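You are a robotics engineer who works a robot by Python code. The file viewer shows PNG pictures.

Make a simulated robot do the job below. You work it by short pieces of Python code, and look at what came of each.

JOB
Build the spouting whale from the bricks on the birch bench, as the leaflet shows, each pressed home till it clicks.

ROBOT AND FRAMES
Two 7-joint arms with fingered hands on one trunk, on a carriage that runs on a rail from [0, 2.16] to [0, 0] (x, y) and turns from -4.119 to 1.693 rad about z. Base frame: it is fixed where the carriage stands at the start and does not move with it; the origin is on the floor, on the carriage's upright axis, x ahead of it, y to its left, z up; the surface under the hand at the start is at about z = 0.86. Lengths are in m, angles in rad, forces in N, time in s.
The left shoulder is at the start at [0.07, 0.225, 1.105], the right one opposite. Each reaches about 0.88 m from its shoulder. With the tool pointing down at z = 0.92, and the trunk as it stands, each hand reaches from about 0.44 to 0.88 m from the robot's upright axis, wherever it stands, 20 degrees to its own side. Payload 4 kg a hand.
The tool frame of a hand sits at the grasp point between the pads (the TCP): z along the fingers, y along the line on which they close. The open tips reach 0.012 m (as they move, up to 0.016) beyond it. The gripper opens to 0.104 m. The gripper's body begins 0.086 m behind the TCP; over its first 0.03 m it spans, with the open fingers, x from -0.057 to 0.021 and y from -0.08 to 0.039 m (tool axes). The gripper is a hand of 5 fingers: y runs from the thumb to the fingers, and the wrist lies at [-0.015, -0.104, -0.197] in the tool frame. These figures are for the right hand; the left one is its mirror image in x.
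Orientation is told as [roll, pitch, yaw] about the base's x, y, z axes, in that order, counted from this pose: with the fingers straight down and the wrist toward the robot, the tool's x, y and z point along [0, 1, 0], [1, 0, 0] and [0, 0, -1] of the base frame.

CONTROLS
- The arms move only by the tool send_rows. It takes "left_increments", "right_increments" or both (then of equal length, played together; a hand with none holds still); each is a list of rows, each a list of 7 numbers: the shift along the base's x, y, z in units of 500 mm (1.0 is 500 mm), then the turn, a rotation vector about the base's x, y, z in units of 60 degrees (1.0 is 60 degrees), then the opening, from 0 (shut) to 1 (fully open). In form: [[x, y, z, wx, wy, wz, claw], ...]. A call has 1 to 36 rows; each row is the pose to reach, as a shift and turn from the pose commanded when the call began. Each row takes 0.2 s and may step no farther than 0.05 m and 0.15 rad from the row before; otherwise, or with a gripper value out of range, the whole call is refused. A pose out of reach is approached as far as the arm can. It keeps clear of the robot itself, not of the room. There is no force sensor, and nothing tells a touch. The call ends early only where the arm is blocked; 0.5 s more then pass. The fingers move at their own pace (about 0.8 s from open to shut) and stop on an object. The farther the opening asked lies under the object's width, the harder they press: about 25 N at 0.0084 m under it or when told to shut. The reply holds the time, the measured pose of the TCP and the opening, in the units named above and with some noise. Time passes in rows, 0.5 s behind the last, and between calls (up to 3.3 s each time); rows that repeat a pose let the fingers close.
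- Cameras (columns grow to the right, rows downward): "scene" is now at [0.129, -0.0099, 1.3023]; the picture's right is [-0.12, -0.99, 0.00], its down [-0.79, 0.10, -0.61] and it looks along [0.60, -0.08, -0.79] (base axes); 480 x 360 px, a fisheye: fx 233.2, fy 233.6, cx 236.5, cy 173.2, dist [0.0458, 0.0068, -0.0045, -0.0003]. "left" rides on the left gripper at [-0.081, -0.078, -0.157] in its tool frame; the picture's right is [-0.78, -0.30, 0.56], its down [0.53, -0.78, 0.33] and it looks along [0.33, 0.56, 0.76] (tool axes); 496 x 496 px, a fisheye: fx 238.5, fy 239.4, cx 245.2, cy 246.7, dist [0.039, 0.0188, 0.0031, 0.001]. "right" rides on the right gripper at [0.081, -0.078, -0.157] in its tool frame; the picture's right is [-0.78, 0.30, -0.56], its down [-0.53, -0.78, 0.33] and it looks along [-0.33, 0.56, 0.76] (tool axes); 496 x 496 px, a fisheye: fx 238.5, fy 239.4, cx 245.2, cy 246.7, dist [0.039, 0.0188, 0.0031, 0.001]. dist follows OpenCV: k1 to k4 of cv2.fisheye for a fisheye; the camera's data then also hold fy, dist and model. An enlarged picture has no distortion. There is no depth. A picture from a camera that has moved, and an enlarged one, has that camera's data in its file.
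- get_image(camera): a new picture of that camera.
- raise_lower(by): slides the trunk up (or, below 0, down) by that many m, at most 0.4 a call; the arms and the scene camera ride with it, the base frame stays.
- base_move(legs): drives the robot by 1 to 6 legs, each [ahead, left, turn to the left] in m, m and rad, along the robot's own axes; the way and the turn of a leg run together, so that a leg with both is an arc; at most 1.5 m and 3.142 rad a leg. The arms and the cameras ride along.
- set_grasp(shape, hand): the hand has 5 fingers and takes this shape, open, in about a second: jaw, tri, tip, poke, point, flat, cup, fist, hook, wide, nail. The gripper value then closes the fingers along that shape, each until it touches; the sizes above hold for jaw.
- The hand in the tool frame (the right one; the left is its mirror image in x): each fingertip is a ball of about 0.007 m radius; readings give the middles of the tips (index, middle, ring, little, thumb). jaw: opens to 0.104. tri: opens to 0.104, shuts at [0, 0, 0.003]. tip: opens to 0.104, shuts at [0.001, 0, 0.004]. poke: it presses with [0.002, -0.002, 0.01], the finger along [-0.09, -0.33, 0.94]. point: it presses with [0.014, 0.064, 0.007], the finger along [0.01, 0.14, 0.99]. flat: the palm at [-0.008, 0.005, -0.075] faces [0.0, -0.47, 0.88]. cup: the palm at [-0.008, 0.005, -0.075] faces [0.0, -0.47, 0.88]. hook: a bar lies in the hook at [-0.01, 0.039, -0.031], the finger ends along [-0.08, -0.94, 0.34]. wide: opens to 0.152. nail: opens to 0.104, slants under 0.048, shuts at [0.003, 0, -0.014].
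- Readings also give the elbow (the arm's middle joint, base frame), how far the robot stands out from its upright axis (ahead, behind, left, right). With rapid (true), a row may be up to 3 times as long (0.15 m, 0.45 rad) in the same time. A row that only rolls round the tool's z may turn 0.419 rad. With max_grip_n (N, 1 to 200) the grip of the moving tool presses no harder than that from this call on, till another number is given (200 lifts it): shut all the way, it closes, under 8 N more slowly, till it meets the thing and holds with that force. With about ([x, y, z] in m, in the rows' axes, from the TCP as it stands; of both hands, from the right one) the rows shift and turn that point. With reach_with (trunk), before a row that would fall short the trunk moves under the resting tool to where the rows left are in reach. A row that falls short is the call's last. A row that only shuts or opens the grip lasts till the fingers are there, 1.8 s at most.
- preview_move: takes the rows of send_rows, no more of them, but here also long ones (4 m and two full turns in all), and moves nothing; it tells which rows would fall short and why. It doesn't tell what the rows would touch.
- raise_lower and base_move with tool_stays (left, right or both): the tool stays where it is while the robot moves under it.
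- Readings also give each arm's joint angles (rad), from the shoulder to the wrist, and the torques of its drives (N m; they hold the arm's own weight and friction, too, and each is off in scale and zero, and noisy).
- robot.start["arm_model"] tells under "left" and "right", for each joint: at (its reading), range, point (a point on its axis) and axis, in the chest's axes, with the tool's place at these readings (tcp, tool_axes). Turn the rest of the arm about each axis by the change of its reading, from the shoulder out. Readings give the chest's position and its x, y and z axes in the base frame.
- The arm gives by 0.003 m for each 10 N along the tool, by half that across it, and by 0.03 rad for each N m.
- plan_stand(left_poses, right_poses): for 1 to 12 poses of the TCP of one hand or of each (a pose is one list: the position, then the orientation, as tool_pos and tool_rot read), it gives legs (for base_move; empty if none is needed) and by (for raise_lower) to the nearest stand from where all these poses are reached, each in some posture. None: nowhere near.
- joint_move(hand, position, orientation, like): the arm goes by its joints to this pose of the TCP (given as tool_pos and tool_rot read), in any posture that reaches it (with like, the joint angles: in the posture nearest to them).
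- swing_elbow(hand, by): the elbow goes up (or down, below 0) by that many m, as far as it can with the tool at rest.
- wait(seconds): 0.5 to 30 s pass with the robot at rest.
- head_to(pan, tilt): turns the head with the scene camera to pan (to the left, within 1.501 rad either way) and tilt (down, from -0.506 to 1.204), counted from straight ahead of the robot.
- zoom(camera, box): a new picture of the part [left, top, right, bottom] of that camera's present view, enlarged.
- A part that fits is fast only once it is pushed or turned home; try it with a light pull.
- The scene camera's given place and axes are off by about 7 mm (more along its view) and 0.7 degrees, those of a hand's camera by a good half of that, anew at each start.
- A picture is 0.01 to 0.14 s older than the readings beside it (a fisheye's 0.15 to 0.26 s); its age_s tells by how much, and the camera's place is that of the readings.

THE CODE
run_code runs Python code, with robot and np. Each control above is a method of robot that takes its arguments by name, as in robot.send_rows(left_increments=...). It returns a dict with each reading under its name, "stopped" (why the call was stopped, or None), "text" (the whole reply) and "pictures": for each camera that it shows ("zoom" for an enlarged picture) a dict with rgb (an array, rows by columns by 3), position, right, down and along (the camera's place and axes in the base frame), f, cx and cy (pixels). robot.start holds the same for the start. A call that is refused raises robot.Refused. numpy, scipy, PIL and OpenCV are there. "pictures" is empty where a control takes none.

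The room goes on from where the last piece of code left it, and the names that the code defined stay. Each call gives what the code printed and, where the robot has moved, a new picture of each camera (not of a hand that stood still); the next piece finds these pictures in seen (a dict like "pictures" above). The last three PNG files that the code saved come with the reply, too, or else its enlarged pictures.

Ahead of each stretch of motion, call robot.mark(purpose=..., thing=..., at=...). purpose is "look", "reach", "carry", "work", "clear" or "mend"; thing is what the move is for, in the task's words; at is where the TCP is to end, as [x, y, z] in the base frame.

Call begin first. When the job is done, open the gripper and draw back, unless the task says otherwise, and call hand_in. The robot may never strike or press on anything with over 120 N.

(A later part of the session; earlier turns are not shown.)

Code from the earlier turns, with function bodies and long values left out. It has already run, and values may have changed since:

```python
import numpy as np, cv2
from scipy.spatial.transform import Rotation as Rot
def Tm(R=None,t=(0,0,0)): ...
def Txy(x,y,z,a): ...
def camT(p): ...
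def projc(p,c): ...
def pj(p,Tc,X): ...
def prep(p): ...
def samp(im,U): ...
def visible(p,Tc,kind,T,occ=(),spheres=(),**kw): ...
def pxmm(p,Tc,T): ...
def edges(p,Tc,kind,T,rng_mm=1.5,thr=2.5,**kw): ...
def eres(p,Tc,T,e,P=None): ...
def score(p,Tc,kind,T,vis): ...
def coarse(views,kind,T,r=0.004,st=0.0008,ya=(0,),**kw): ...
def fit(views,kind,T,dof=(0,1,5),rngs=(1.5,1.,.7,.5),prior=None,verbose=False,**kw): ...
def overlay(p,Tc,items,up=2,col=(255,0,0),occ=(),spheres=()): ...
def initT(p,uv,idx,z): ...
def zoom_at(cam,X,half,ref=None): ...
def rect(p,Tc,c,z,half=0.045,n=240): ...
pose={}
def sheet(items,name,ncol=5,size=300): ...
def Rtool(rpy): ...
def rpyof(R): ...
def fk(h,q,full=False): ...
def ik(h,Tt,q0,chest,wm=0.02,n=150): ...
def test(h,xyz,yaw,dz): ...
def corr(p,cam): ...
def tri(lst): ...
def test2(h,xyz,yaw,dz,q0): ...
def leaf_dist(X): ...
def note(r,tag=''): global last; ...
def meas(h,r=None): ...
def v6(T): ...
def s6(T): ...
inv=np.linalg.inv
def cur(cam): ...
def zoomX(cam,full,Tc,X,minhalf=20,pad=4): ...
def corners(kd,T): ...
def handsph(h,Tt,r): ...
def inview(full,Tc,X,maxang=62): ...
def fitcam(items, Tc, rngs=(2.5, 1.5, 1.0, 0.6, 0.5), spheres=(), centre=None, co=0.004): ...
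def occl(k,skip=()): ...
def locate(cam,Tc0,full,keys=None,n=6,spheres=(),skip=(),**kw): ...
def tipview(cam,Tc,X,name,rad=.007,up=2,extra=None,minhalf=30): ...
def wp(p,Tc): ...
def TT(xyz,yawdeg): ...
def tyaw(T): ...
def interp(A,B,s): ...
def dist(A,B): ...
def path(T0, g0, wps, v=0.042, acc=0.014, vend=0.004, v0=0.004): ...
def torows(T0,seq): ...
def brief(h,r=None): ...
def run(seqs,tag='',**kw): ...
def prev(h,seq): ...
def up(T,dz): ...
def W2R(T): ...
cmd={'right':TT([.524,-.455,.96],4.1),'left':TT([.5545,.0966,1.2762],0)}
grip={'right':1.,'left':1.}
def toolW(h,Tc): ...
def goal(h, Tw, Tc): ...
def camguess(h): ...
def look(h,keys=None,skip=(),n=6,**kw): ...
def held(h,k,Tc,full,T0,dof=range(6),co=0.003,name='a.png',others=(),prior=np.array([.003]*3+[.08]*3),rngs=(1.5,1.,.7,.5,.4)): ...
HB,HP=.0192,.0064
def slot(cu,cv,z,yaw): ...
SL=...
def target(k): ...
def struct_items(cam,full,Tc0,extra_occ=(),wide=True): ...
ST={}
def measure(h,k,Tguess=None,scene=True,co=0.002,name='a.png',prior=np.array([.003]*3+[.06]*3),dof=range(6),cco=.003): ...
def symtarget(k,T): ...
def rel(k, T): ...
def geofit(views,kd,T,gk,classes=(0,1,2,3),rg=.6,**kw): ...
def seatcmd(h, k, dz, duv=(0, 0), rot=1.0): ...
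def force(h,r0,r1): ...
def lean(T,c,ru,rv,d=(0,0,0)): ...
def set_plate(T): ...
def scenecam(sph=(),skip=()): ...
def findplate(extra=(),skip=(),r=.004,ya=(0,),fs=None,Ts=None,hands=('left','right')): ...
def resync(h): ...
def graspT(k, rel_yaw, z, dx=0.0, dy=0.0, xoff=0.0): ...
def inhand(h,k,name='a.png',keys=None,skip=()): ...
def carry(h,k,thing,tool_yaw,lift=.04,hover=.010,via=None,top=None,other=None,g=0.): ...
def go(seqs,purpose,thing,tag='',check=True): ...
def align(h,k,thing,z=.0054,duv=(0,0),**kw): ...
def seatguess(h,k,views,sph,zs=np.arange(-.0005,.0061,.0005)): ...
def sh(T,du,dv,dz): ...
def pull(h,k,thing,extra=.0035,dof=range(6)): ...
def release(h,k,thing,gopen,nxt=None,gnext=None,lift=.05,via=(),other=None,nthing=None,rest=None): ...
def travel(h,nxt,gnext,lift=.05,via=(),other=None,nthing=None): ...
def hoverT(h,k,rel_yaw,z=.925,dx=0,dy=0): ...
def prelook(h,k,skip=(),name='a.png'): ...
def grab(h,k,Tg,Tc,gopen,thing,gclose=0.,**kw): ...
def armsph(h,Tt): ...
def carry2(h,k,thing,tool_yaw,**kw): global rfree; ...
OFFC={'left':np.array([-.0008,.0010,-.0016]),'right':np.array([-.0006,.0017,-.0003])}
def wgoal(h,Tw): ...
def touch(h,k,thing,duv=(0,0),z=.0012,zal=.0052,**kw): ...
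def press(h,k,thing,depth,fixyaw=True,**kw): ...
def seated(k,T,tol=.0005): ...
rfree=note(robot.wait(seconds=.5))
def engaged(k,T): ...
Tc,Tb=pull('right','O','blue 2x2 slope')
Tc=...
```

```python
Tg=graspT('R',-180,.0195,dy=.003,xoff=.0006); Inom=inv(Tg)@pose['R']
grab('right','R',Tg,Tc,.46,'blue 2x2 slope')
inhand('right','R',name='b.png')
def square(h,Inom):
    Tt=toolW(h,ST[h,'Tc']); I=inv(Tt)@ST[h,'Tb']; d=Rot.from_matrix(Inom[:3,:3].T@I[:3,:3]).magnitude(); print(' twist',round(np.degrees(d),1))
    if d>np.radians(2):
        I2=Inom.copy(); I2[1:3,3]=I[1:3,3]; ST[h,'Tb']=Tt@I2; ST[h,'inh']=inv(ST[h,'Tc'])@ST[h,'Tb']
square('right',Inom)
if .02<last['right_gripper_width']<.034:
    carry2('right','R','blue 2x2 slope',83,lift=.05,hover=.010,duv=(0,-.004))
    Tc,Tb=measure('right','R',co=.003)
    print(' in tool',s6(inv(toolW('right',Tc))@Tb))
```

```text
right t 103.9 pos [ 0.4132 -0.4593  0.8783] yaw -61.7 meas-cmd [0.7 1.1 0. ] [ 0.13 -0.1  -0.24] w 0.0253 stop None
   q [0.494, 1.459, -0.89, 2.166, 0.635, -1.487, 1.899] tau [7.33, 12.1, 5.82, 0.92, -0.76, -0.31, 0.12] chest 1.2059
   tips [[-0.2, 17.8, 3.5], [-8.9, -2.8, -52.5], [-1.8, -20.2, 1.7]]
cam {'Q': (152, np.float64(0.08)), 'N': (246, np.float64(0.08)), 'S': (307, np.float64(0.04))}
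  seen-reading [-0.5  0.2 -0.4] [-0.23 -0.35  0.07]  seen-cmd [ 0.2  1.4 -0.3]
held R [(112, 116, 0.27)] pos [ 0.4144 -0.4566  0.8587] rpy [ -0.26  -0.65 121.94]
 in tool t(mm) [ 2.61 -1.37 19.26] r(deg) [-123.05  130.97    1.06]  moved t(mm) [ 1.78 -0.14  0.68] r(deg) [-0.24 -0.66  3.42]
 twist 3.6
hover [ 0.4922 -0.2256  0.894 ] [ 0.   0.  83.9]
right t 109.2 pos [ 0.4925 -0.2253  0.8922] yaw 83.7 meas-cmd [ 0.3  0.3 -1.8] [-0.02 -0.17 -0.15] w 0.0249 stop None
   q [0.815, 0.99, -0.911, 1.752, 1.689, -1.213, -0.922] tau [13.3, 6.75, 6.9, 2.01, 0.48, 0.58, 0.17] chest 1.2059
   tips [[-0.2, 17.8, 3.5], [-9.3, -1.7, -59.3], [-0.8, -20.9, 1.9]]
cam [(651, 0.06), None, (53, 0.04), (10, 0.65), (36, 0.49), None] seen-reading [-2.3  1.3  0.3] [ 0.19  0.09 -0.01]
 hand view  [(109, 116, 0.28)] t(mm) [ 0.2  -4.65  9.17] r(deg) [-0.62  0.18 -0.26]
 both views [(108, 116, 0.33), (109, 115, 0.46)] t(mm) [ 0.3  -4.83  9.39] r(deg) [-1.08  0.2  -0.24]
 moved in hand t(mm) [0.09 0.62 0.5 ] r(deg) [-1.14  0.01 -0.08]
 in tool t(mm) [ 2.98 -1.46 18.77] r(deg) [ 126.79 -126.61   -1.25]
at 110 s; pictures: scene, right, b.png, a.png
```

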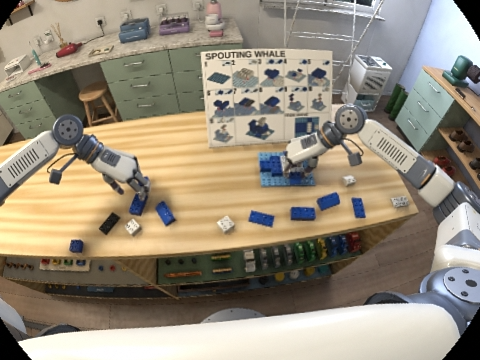

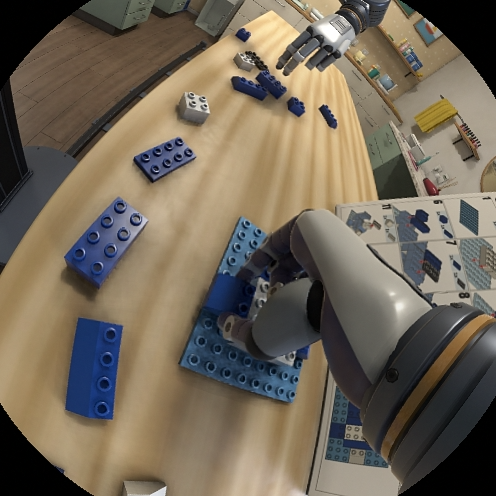

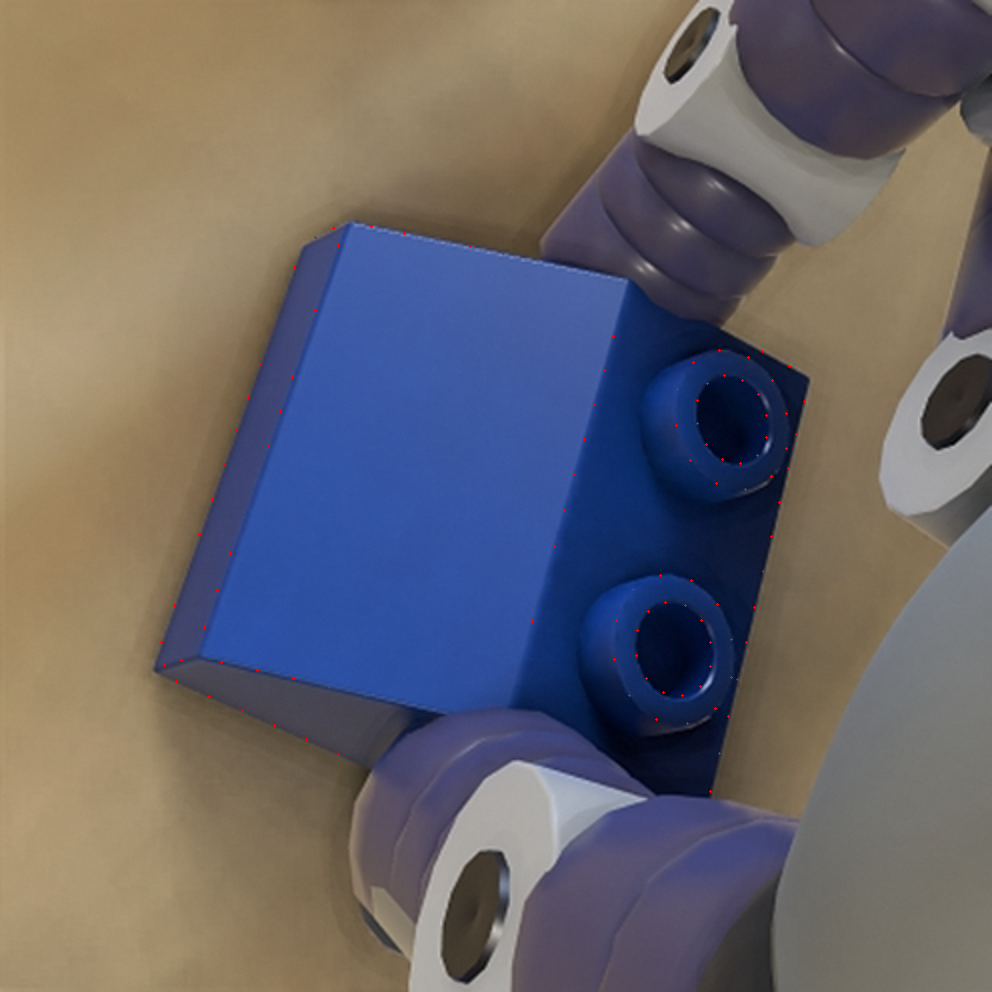

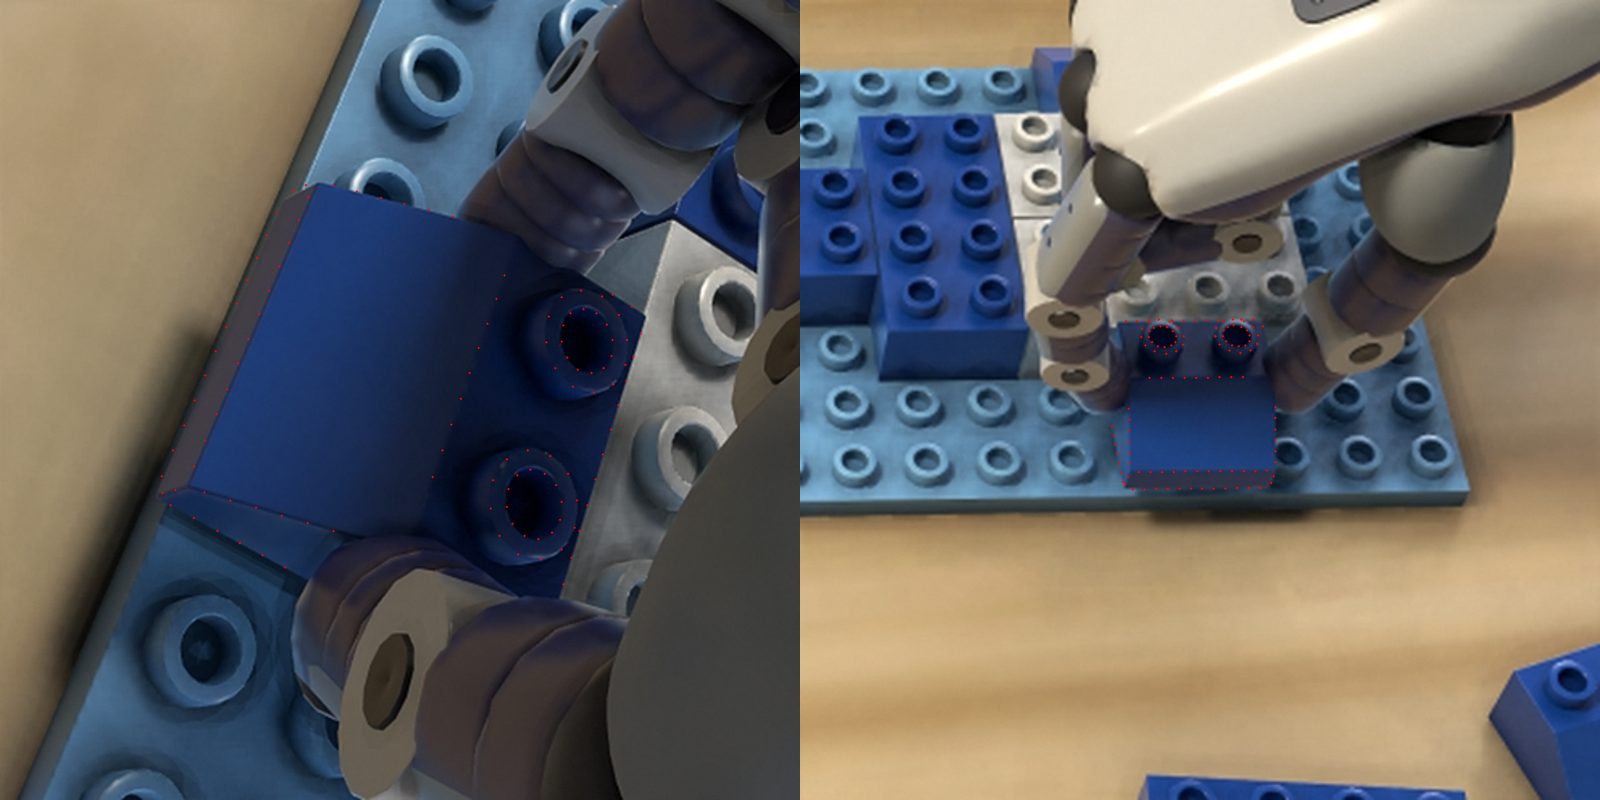

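```python
Tc,Tb=touch('right','R','blue 2x2 slope',zal=.006)
if engaged('R',Tb):
    Tc,Tb=press('right','R','blue 2x2 slope',.015); print(seated('R',Tb))
```

```text
right t 110.7 pos [ 0.4975 -0.2255  0.8871] yaw 84.3 meas-cmd [0.8 0.2 1.3] [ 0.25 -0.04  0.19] w 0.0249 stop None
   q [0.808, 0.983, -0.911, 1.738, 1.679, -1.201, -0.949] tau [11.56, 6.01, 5.8, 1.19, 0.22, 0.41, 0.04] chest 1.206
   tips [[0.0, 18.3, 2.1], [-9.3, -1.7, -59.3], [-0.8, -20.9, 1.9]]
 force [-0.2 -0.8  4.3]
cam [(720, 0.06), None, (62, 0.08), (9, 0.43), (20, 0.46), None] seen-reading [-3.   0.5 -0.2] [ 0.08  0.04 -0.12]
 hand view  [(106, 115, 0.23)] t(mm) [0.6  0.37 3.43] r(deg) [-0.27  0.73  0.66]
 both views [(106, 115, 0.34), (106, 115, 0.44)] t(mm) [0.87 0.14 3.92] r(deg) [-0.37  0.56  0.51]
 moved in hand t(mm) [0.01 0.12 0.37] r(deg) [-0.38  0.3   0.28]
at 111 s; pictures: scene, right, a.png
```

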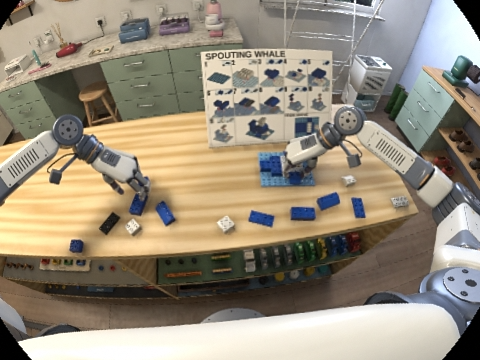

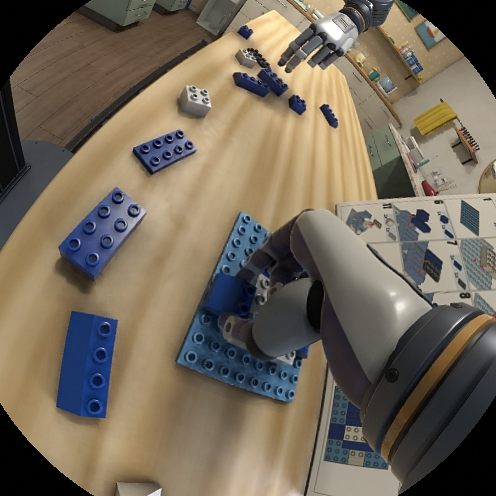

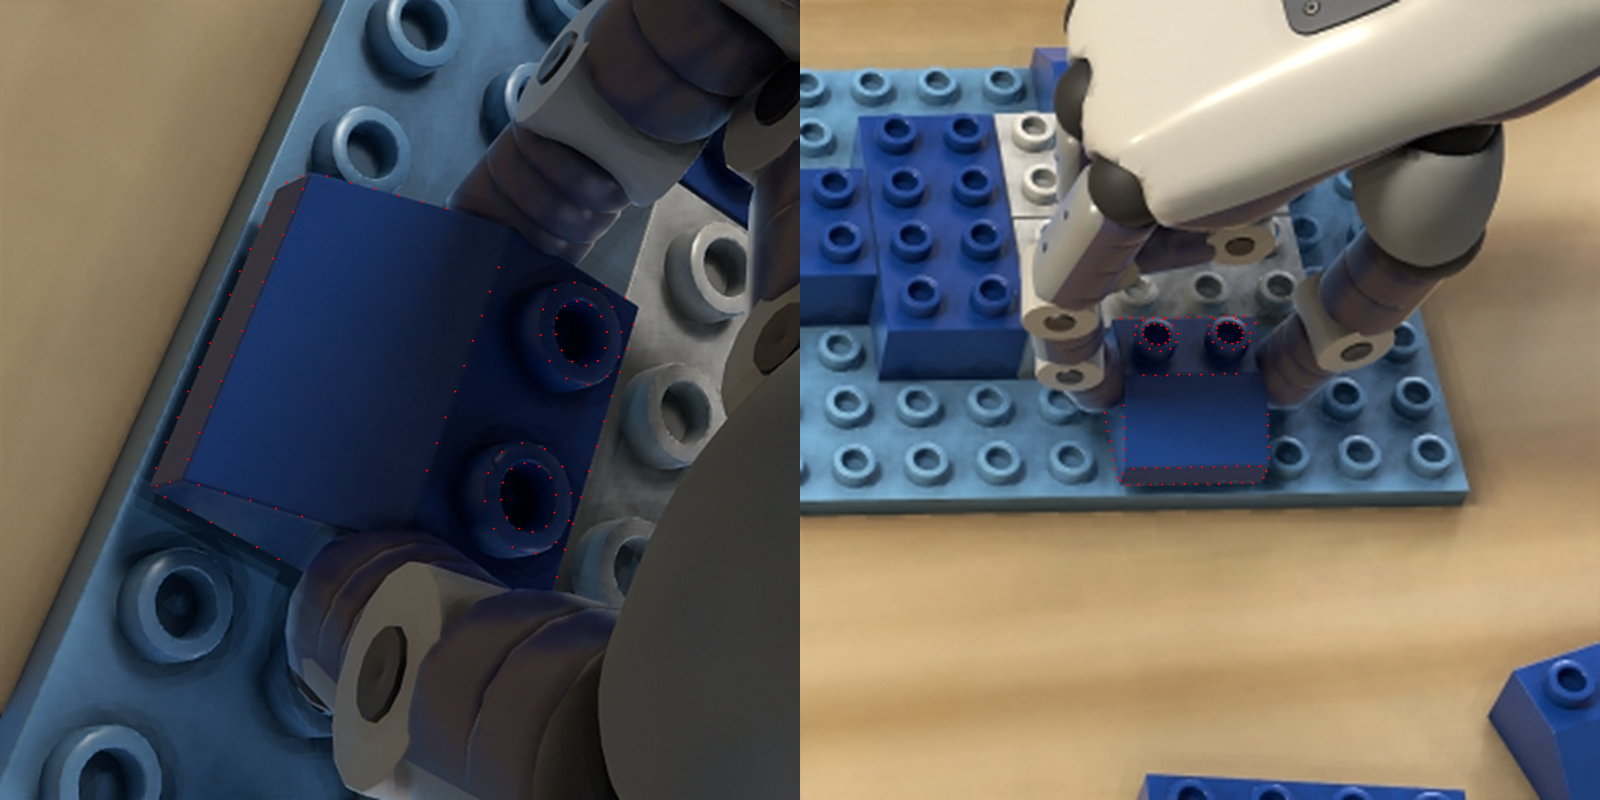

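```python
def slide(h,k,thing,extra=.0005,dz=.0005):
    v=v6(rel(k,ST[h,'Tb'])); d=-v[:2].copy(); n=np.linalg.norm(d); d=d*(1+extra/n); c=cmd[h]; C=Tm(None,c[:3,3]); c=C@Txy(0,0,0,-v[5]*.7)@inv(C)@c
    T1=sh(c,d[0],d[1],0); ST[h,'T0']=sh(ST[h,'T0'],-v[0],-v[1],0); g=grip[h]
    robot.mark(purpose='work',thing=thing,at=T1[:3,3].tolist())
    run({h:[(sh(c,d[0]*.6,d[1]*.6,dz),g),(T1,g)]},'slide '+k); note(robot.wait(seconds=.5)); print(' force',force(h,rfree,last))
    return measure(h,k,co=0.001)
Tc,Tb=slide('right','R','blue 2x2 slope')
if engaged('R',Tb):
    Tc,Tb=press('right','R','blue 2x2 slope',.015); print(seated('R',Tb))
```

```text
right t 111.8 pos [ 0.4965 -0.2254  0.8858] yaw 83.6 meas-cmd [-0.1 -1.1 -0. ] [-0.27 -0.09 -0.14] w 0.0245 stop None
   q [0.81, 0.979, -0.915, 1.744, 1.663, -1.197, -0.929] tau [12.95, 5.6, 5.88, 1.73, 0.5, 0.52, 0.06] chest 1.2069
   tips [[0.0, 18.3, 2.1], [-9.3, -1.7, -59.3], [0.0, -21.7, 2.0]]
 force [-0.8 -2.4  3.7]
cam [(684, 0.06), None, (56, 0.06), (5, 0.44), (21, 0.48), None] seen-reading [-1.8  1.7  0.2] [ 0.17 -0.1  -0.11]
 hand view  [(106, 115, 0.21)] t(mm) [-0.32  0.36  2.58] r(deg) [-0.38 -0.37  0.1 ]
 both views [(106, 115, 0.37), (110, 116, 0.52)] t(mm) [-0.    0.08  3.17] r(deg) [-0.48 -0.58 -0.11]
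 moved in hand t(mm) [ 0.31 -0.07  0.01] r(deg) [-0.24 -0.62  0.06]
right t 113.8 pos [ 0.497  -0.2246  0.8821] yaw 83.6 meas-cmd [ 0.4 -0.3 12.5] [-0.06 -0.75 -0.22] w 0.0257 stop None
   q [0.796, 0.977, -0.915, 1.738, 1.656, -1.18, -0.942] tau [3.84, 5.43, -0.33, -0.12, -1.0, -0.16, -0.05] chest 1.2051
   tips [[0.0, 18.3, 2.1], [-8.7, -3.4, -58.8], [0.0, -21.7, 2.0]]
 force [-1.6 -3.4 22.2]
cam [(685, 0.07), None, (47, 0.09), (12, 0.38), (17, 0.49), None] seen-reading [-2.3  1.2 -0.9] [ 0.18  0.02 -0.24]
 hand view  [(106, 115, 0.19)] t(mm) [-0.35  0.42 -0.61] r(deg) [-0.19  0.25  0.22]
 both views [(107, 115, 0.36), (109, 118, 0.43)] t(mm) [-0.07  0.2  -0.06] r(deg) [-0.16  0.13  0.02]
 moved in hand t(mm) [ 0.37 -0.02  1.64] r(deg) [-0.2   0.43  0.27]
 in tool t(mm) [ 2.9  -2.14 16.75] r(deg) [ 125.65 -126.8    -2.01]
 corner heights [ 0.02 -0.07 -0.05 -0.14]
True
at 114 s; pictures: scene, right, a.png
```

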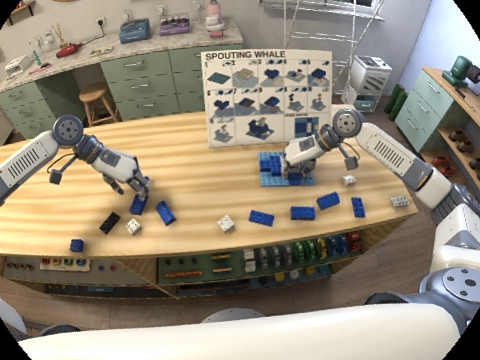

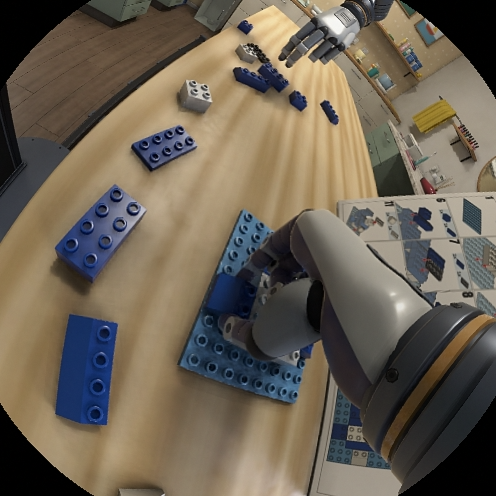

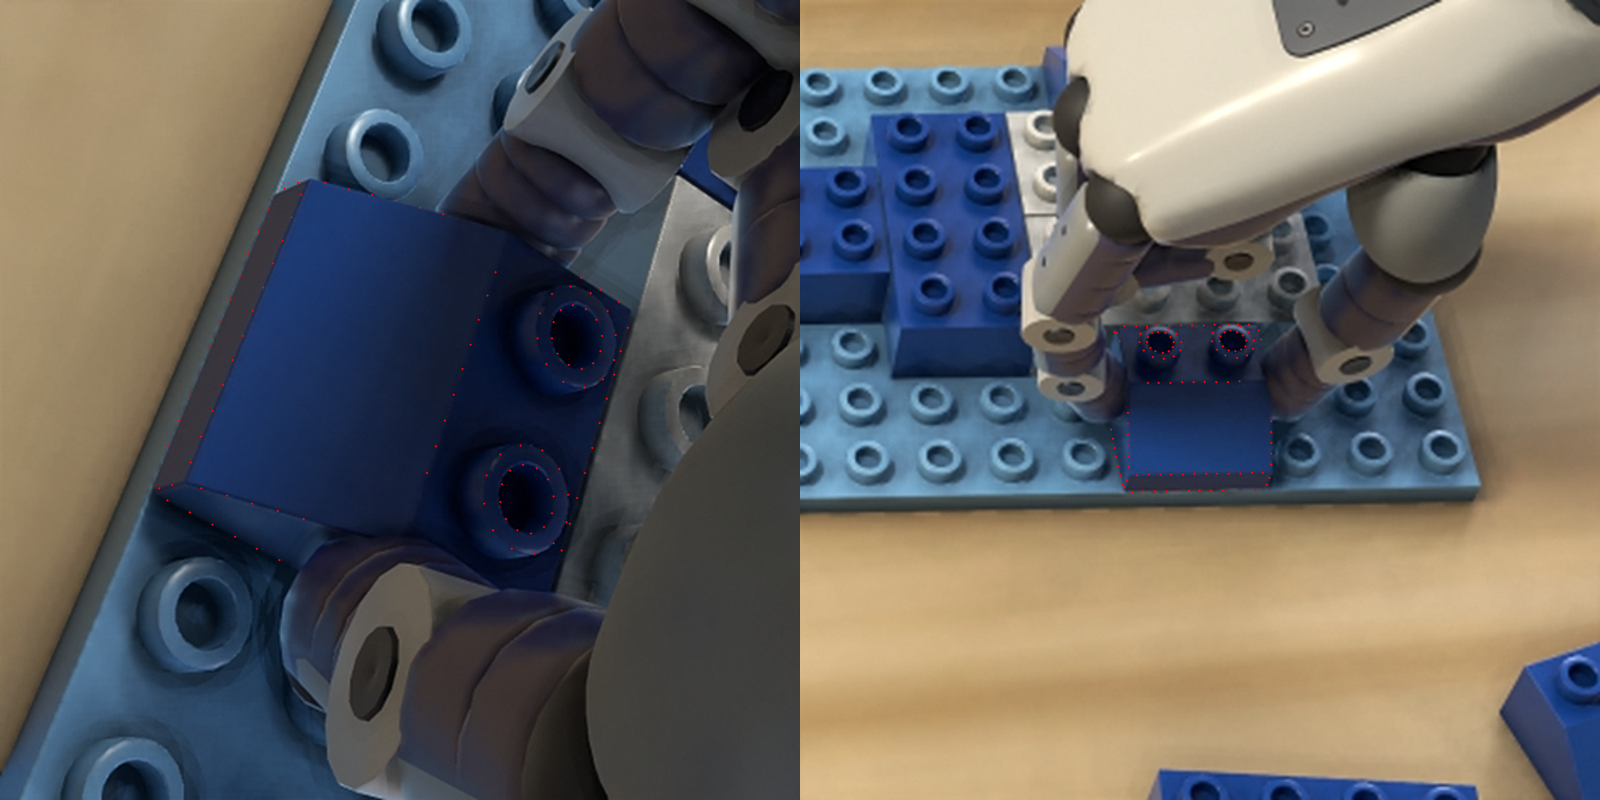

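```python
Tc,Tb=pull('right','R','blue 2x2 slope')
if seated('R',Tb):
    release('right','R','blue 2x2 slope',.44,hoverT('right','S',0,z=.95),.8,lift=.06,nthing='blue 2x4 plate')
    p,Ts=findplate(r=.006,ya=(-1,0,1))
    Tc=prelook('left','D',name='b.png')
    grab('left','D',graspT('D',-90,.0210,xoff=.0002),Tc,.48,'blue 2x4 brick')
    inhand('left','D',name='c.png')
```

```text
right t 114.9 pos [ 0.4965 -0.2247  0.8848] yaw 83.7 meas-cmd [-0.1 -0.4 -1.8] [-0.2   0.01 -0.11] w 0.0243 stop None
   q [0.82, 0.984, -0.935, 1.744, 1.672, -1.185, -0.932] tau [14.26, 6.97, 6.73, 1.59, 0.59, 0.49, 0.09] chest 1.2064
   tips [[0.0, 18.3, 2.1], [-8.7, -3.4, -58.8], [0.0, -21.7, 2.0]]
 rose 2.7 force [-0.1 -0.5  0.3]
cam [(718, 0.07), None, (58, 0.07), (6, 0.56), (22, 0.42), None] seen-reading [-2.   1.1 -2.1] [ 0.71 -0.92 -0.25]
 hand view  [(108, 115, 0.18)] t(mm) [-0.37  0.46 -0.68] r(deg) [0.05 0.27 0.18]
 both views [(108, 115, 0.44), (107, 116, 0.5)] t(mm) [-0.09  0.23  0.01] r(deg) [ 0.2   0.32 -0.01]
 moved in hand t(mm) [-0.13  0.12 -1.47] r(deg) [ 0.23 -0.22 -0.14]
 corner heights [ 0.04  0.15 -0.13 -0.02]
right t 116.6 pos [ 0.4968 -0.2246  0.882 ] yaw 83.7 meas-cmd [ 0.2 -0.3 -1.1] [-0.2   0.01 -0.11] w 0.0468 stop None
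   q [0.817, 0.983, -0.937, 1.74, 1.67, -1.182, -0.937] tau [13.63, 6.95, 7.16, 1.91, 0.55, 0.49, 0.11] chest 1.2065
   tips [[-0.5, 29.6, 3.7], [-9.3, -2.8, -47.6], [-0.2, -30.5, 2.9]]
right t 120.4 pos [ 0.3755 -0.4     0.9504] yaw -11.4 meas-cmd [-0.8 -1.6  0.1] [ 0.12 -0.26  0.21] w 0.0812 stop None
   q [0.702, 1.862, -1.087, 2.429, 0.773, -0.822, 1.232] tau [3.82, 10.82, 5.71, 0.23, -0.48, 0.32, 0.02] chest 1.2089
   tips [[0.0, 49.2, 3.4], [-9.3, -2.8, -47.6], [-0.6, -49.3, 3.4]]
plate moved t(mm) [-0.36  0.19  0.  ] r(deg) [0.   0.   0.35] [(1162, 1174, 0.19)] [ 0.5415 -0.2142  0.858 ] -95.8
cam {'F': (269, np.float64(0.09)), 'G': (187, np.float64(0.04)), 'D': (295, np.float64(0.05)), 'E': (168, np.float64(0.07)), 'A': (228, np.float64(0.07))}
  seen-reading [-0.3  0.8 -0.6] [-0.04  0.02 -0.16]  seen-cmd [ 1.2  0.  -2.4]
 part D [(295, 297, 0.23)] t(mm) [-0.04 -0.01  0.  ] r(deg) [ 0.    0.   -0.01]
left t 123.4 pos [0.4665 0.2223 0.8797] yaw -104.6 meas-cmd [ 2.  -0.1 -1.7] [-0.15 -0.19 -0.17] w 0.0257 stop None
   q [1.199, 1.018, -1.461, 1.705, 1.979, -1.166, -1.319] tau [12.04, 1.47, 6.87, 0.75, 0.91, 0.12, -0.09] chest 1.2089
   tips [[-10.0, 19.3, 4.0], [9.2, 20.5, 4.1], [-0.3, -19.6, 3.5]]
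cam {'F': (263, np.float64(0.08)), 'G': (182, np.float64(0.04)), 'E': (140, np.float64(0.1)), 'A': (182, np.float64(0.07)), 'K': (172, np.float64(0.08))}
  seen-reading [-1.  -0.5  0.2] [-0.09  0.1  -0.19]  seen-cmd [ 1.  -0.6 -1.5]
held D [(213, 216, 0.21)] pos [0.466  0.2231 0.8583] rpy [ -0.05  -0.12 -14.44]
 in tool t(mm) [ 0.17 -1.39 21.61] r(deg) [179.77  -0.5   -0.13]  moved t(mm) [-0.01  0.8   0.27] r(deg) [-0.05 -0.12  0.15]
at 123 s; pictures: scene, right, left, a.png, b.png, c.png
```

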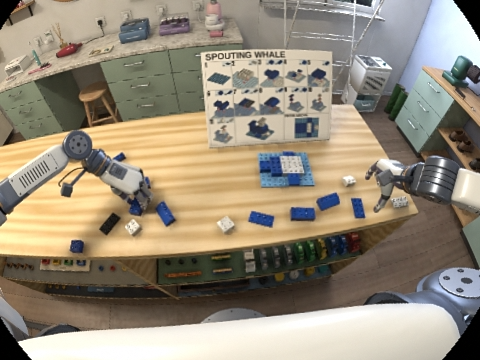

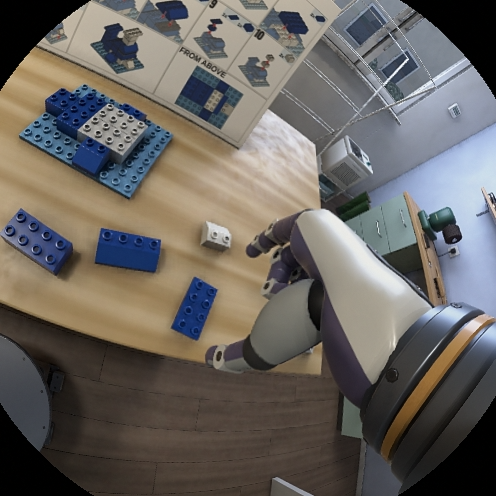

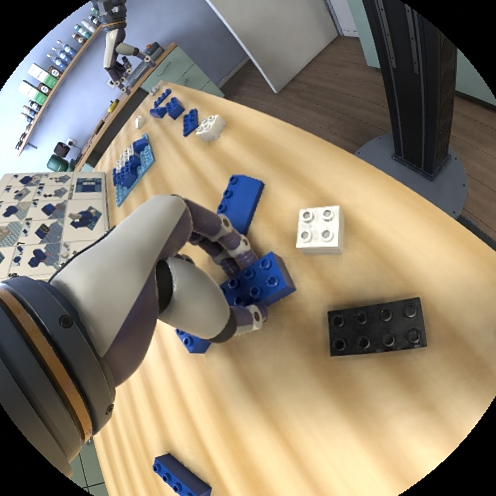

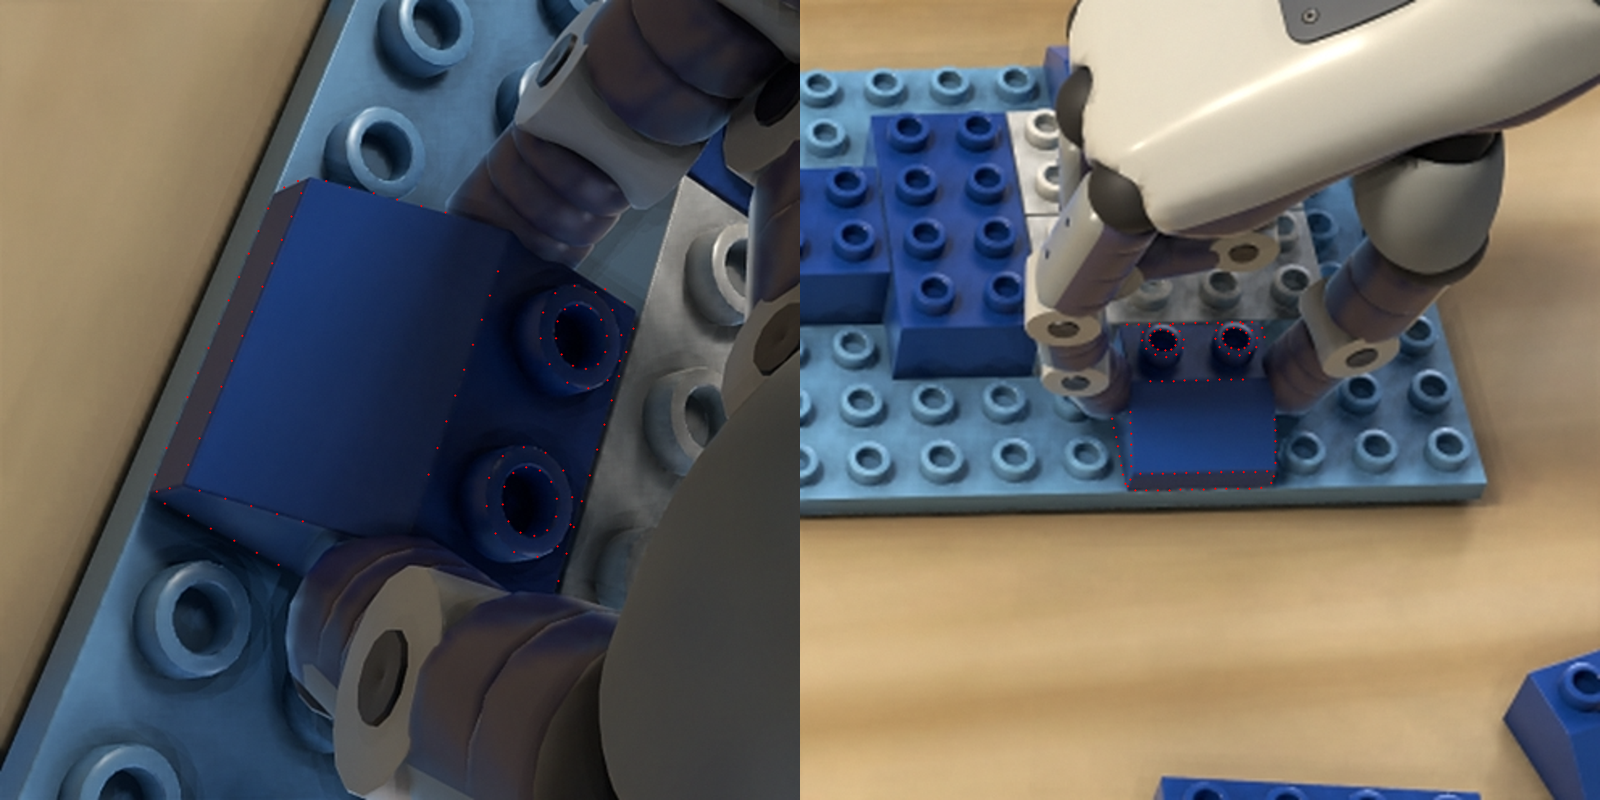

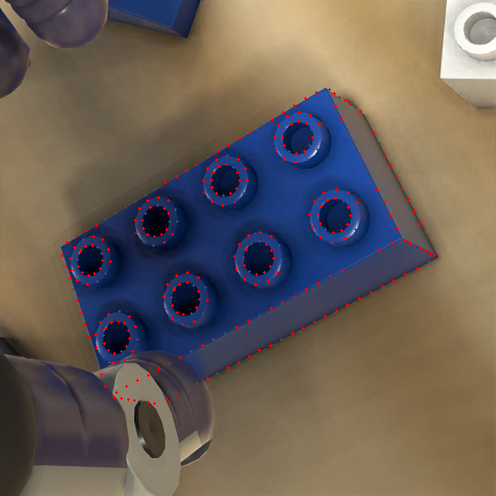

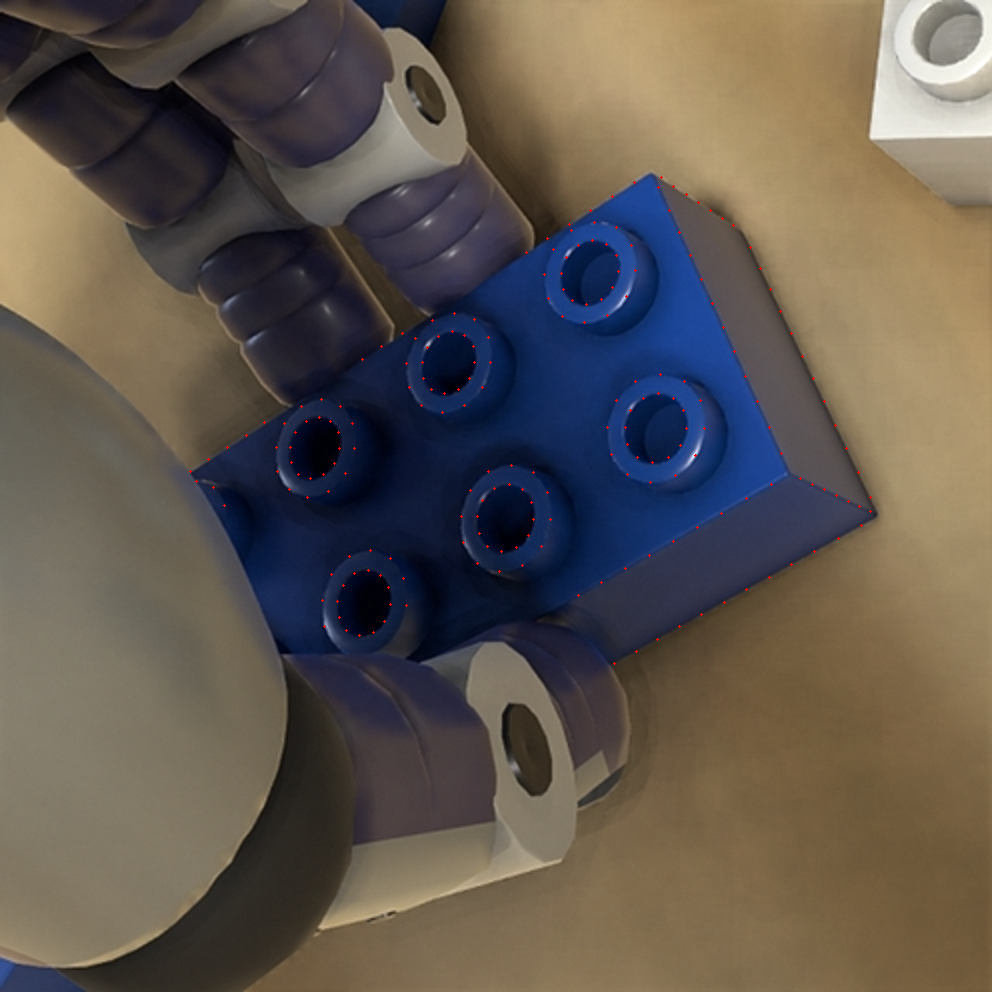

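```python
SL['D']=slot(6.5,3.5,HB,90); SL['M']=slot(4.5,3.5,HB,90)
OFFC['left']=np.array([0,.0003,-.0015])
carry2('left','D','blue 2x4 brick',-96,lift=.06,hover=.009)
Tc,Tb=measure('left','D')
```

```text
hover [ 0.538  -0.2478  0.9157] [ -0.1   0.2 -96.1]
left t 127.3 pos [ 0.5403 -0.248   0.9153] yaw -96.1 meas-cmd [ 2.3 -0.2 -0.4] [ 0.19  0.18 -0.03] w 0.0224 stop None
   q [1.346, -0.267, -1.489, 0.763, 1.761, -1.023, -0.785] tau [17.44, -3.76, 5.41, 1.44, 0.39, 0.4, 0.03] chest 1.2067
   tips [[-10.0, 19.3, 4.0], [9.2, 20.5, 4.1], [-0.9, -21.8, 2.6]]
cam [(905, 0.08), (86, 0.13), (169, 0.08), (187, 0.06), (298, 0.05), None, (136, 0.11)] seen-reading [-1.8 -0.4 -1.2] [ 0.18  0.13 -0.13]
 hand view  [(210, 216, 0.17)] t(mm) [1.34 0.82 9.41] r(deg) [-0.6   0.96 -0.01]
 both views [(212, 217, 0.27), (255, 272, 0.36)] t(mm) [1.07 0.61 9.82] r(deg) [-0.73  1.11 -0.06]
 moved in hand t(mm) [-0.02 -0.55  0.96] r(deg) [1.   0.5  0.05]
at 128 s; pictures: scene, left, a.png
```

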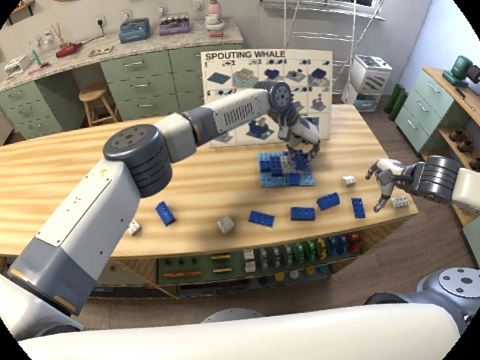

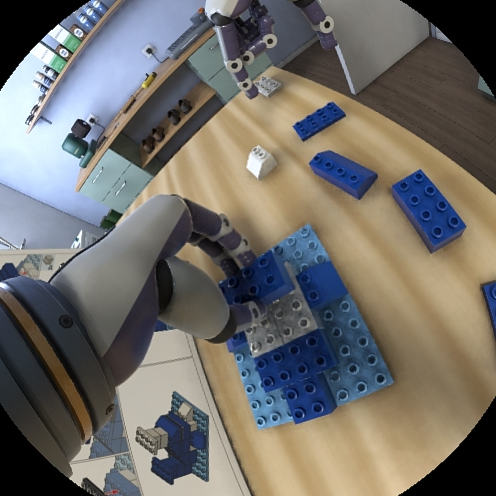

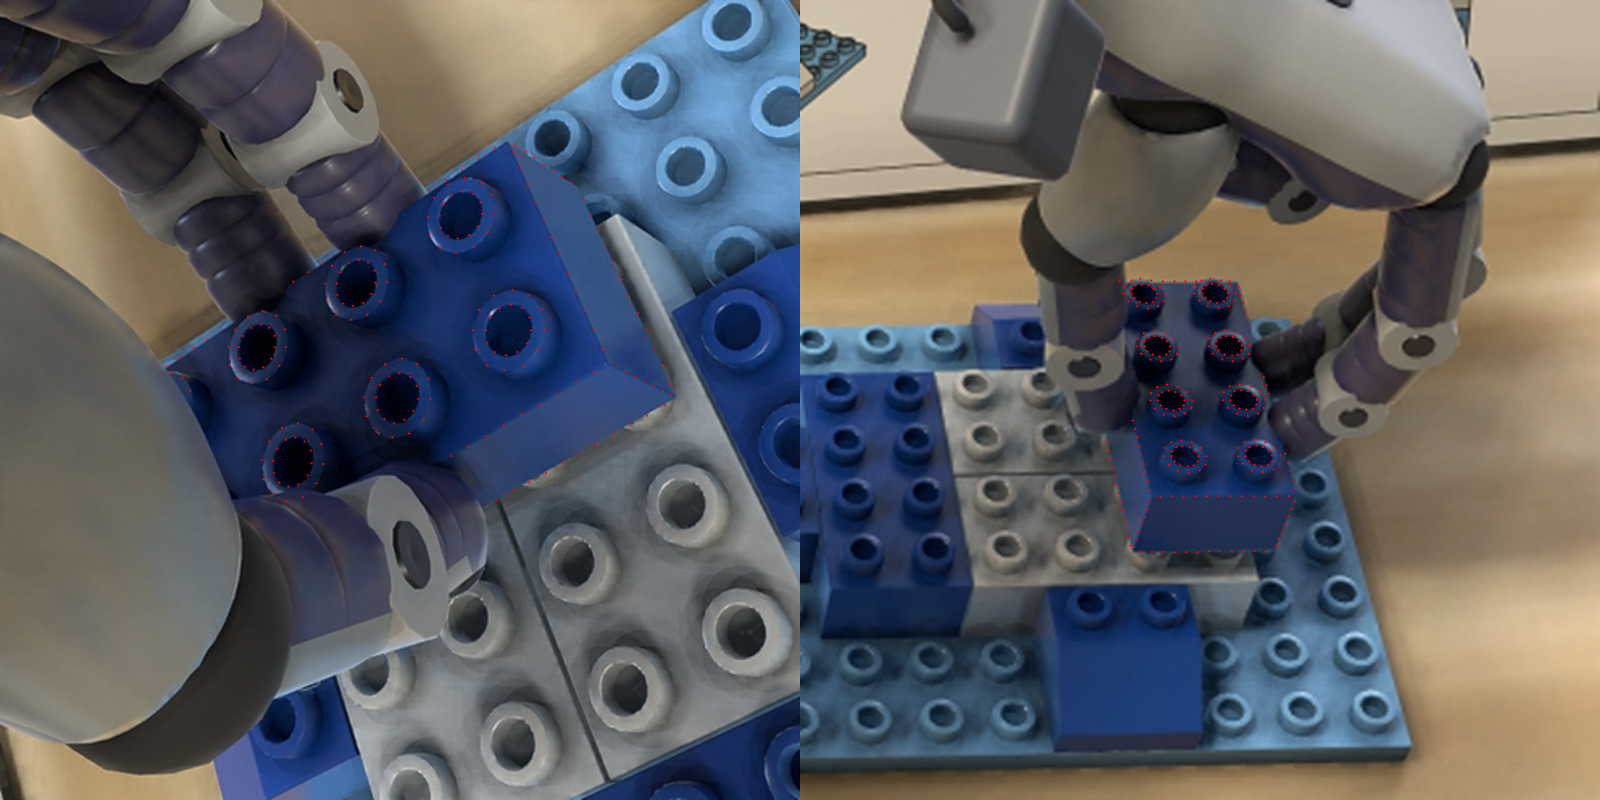

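```python
def seat(h,k,thing,depth,**kw):
    Tc,Tb=touch(h,k,thing,**kw)
    if not engaged(k,Tb):
        v=v6(rel(k,Tb))*1000
        if v[2]<5 and np.hypot(v[0],v[1])<2: Tc,Tb=slide(h,k,thing)
    if engaged(k,Tb):
        Tc,Tb=press(h,k,thing,depth); print('SEATED',seated(k,Tb))
    else: print('NOT ENGAGED')
    return Tc,Tb
Tc,Tb=seat('left','D','blue 2x4 brick',.022)
```

```text
left t 128.8 pos [ 0.5371 -0.2467  0.9095] yaw -96.1 meas-cmd [-0.2 -0.5  2.4] [ 0.01 -0.15 -0.03] w 0.0224 stop None
   q [1.347, -0.239, -1.527, 0.808, 1.785, -0.97, -0.784] tau [14.85, -2.69, 4.53, 0.53, 0.1, -0.02, -0.12] chest 1.2054
   tips [[-10.0, 19.3, 4.0], [9.2, 20.5, 4.1], [-0.9, -21.8, 2.6]]
 force [ 0.4 -0.4  4. ]
cam [(869, 0.08), (62, 0.1), (166, 0.09), (189, 0.06), (323, 0.06), None, (134, 0.12)] seen-reading [ 0.7  0.5 -1.7] [ 0.06  0.07 -0.18]
 hand view  [(208, 216, 0.17)] t(mm) [0.07 0.16 3.39] r(deg) [ 0.52 -0.16  0.02]
 both views [(210, 218, 0.26), (258, 274, 0.31)] t(mm) [-0.2  -0.04  3.8 ] r(deg) [ 0.42 -0.03  0.02]
 moved in hand t(mm) [ 0.08 -0.07  0.29] r(deg) [ 0.02 -0.12  0.12]
left t 130.8 pos [ 0.5381 -0.2475  0.9027] yaw -96.0 meas-cmd [ 0.8 -1.3 18.8] [-0.49 -0.5   0.11] w 0.0239 stop None
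   q [1.326, -0.248, -1.52, 0.787, 1.775, -0.958, -0.803] tau [3.17, -2.74, -4.58, -0.96, -1.47, -1.53, -0.28] chest 1.2058
   tips [[-8.2, 19.3, 4.2], [10.5, 19.5, 2.6], [-0.9, -21.8, 2.6]]
 force [ 1.1  2.5 31.2]
cam [(860, 0.07), (57, 0.11), (159, 0.1), (188, 0.07), (321, 0.06), None, (134, 0.12)] seen-reading [-0.9  0.5 -1.8] [-0.05 -0.04 -0.13]
 hand view  [(190, 198, 0.16)] t(mm) [-0.01  0.07 -0.04] r(deg) [ 0.33  0.04 -0.01]
 both views [(204, 211, 0.21), (259, 281, 0.37)] t(mm) [-0.18 -0.04  0.2 ] r(deg) [0.29 0.14 0.01]
 moved in hand t(mm) [0.33 0.93 3.26] r(deg) [ 0.73  0.66 -0.2 ]
 in tool t(mm) [ 0.57 -1.66 17.09] r(deg) [-178.49    0.46   -1.5 ]
 corner heights [0.01 0.08 0.32 0.4 ]
SEATED True
at 131 s; pictures: scene, left, a.png
```

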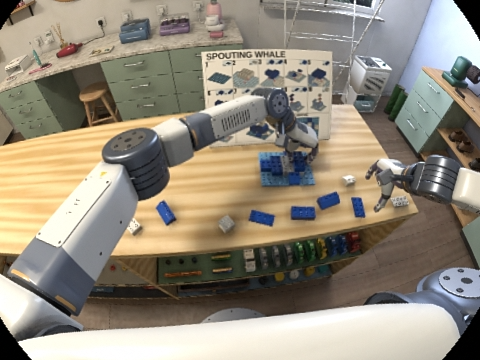

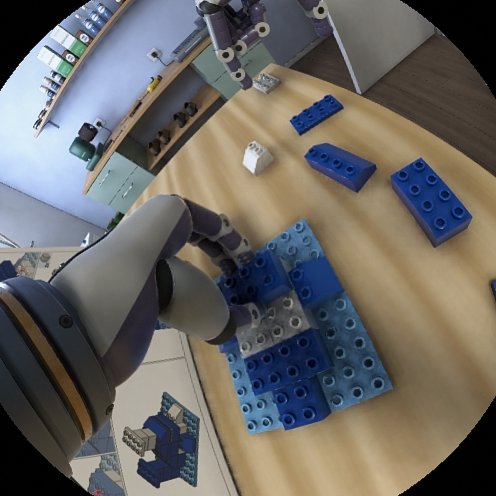

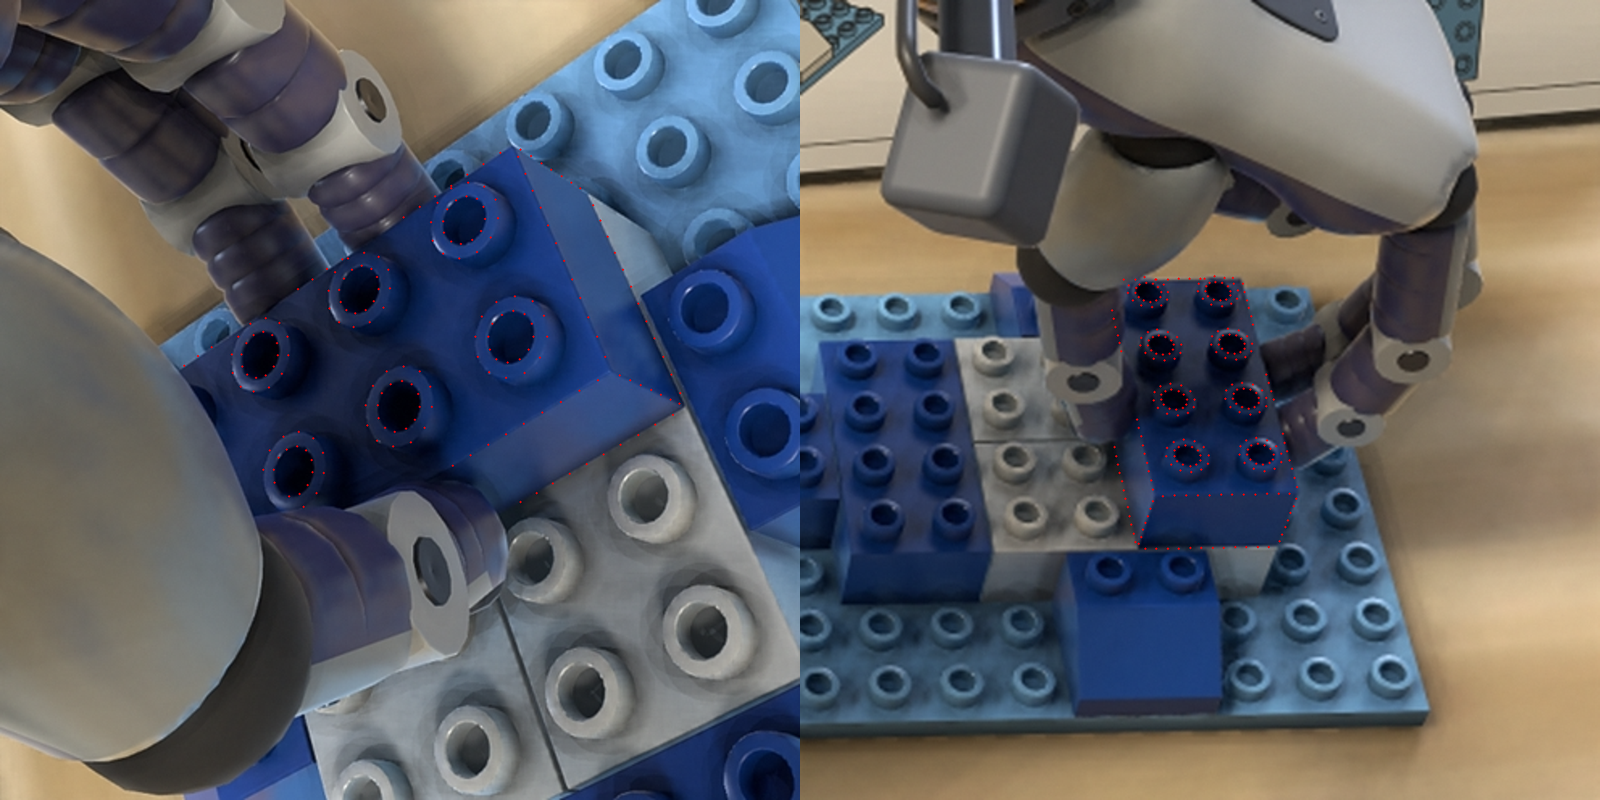

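```python
Tc,Tb=press('left','D','blue 2x4 brick',.028,fixyaw=False); print(seated('D',Tb))
Tc,Tb=pull('left','D','blue 2x4 brick'); print(seated('D',Tb))
```

```text
left t 131.7 pos [ 0.5381 -0.2478  0.9023] yaw -95.9 meas-cmd [ 0.8 -1.6 24.4] [-0.16 -0.65  0.17] w 0.0244 stop None
   q [1.326, -0.258, -1.52, 0.768, 1.772, -0.965, -0.808] tau [-0.96, -2.95, -7.34, -1.95, -1.9, -1.53, -0.33] chest 1.2059
   tips [[-8.2, 19.3, 4.2], [10.5, 19.5, 2.6], [0.4, -22.0, 2.0]]
 force [ 0.3  5.8 41.3]
cam [(865, 0.07), (57, 0.12), (164, 0.11), (189, 0.08), (321, 0.07), None, (136, 0.12)] seen-reading [-0.9  0.5 -1.8] [-0.08 -0.01 -0.17]
 hand view  [(209, 216, 0.18)] t(mm) [ 0.05  0.1  -0.08] r(deg) [ 0.37 -0.01  0.  ]
 both views [(209, 216, 0.26), (255, 281, 0.34)] t(mm) [-0.18 -0.1   0.25] r(deg) [ 0.21  0.11 -0.03]
 moved in hand t(mm) [-0.08  0.2   0.44] r(deg) [-0.34  0.16 -0.05]
 in tool t(mm) [ 0.49 -1.85 16.65] r(deg) [-178.83    0.38   -1.75]
 corner heights [0.11 0.16 0.34 0.4 ]
True
left t 133.2 pos [ 0.5395 -0.2462  0.9064] yaw -96.1 meas-cmd [ 2.2  0.  -0.4] [ 0.08 -0.04 -0.07] w 0.0229 stop None
   q [1.335, -0.237, -1.508, 0.813, 1.761, -0.977, -0.782] tau [17.8, -4.43, 6.49, 1.95, 0.64, 0.47, -0.08] chest 1.2061
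   tips [[-8.2, 19.3, 4.2], [9.9, 19.0, 4.3], [0.0, -20.5, 2.8]]
 rose 4.1 force [ 0.6  0.1 -2. ]
cam [(875, 0.08), (68, 0.11), (163, 0.1), (188, 0.08), (321, 0.07), None, (135, 0.11)] seen-reading [-2.1 -0.9 -4.2] [-0.18 -1.43 -0.06]
 hand view  [(204, 212, 0.17)] t(mm) [ 0.15  0.17 -0.12] r(deg) [ 0.33 -0.07 -0.04]
 both views [(204, 213, 0.23), (252, 275, 0.36)] t(mm) [-0.15 -0.07  0.29] r(deg) [ 0.19  0.1  -0.04]
 moved in hand t(mm) [-0.43 -0.3  -1.64] r(deg) [-0.23  0.81  0.11]
 corner heights [0.15 0.21 0.37 0.42]
True
at 133 s; pictures: scene, left, a.png
```

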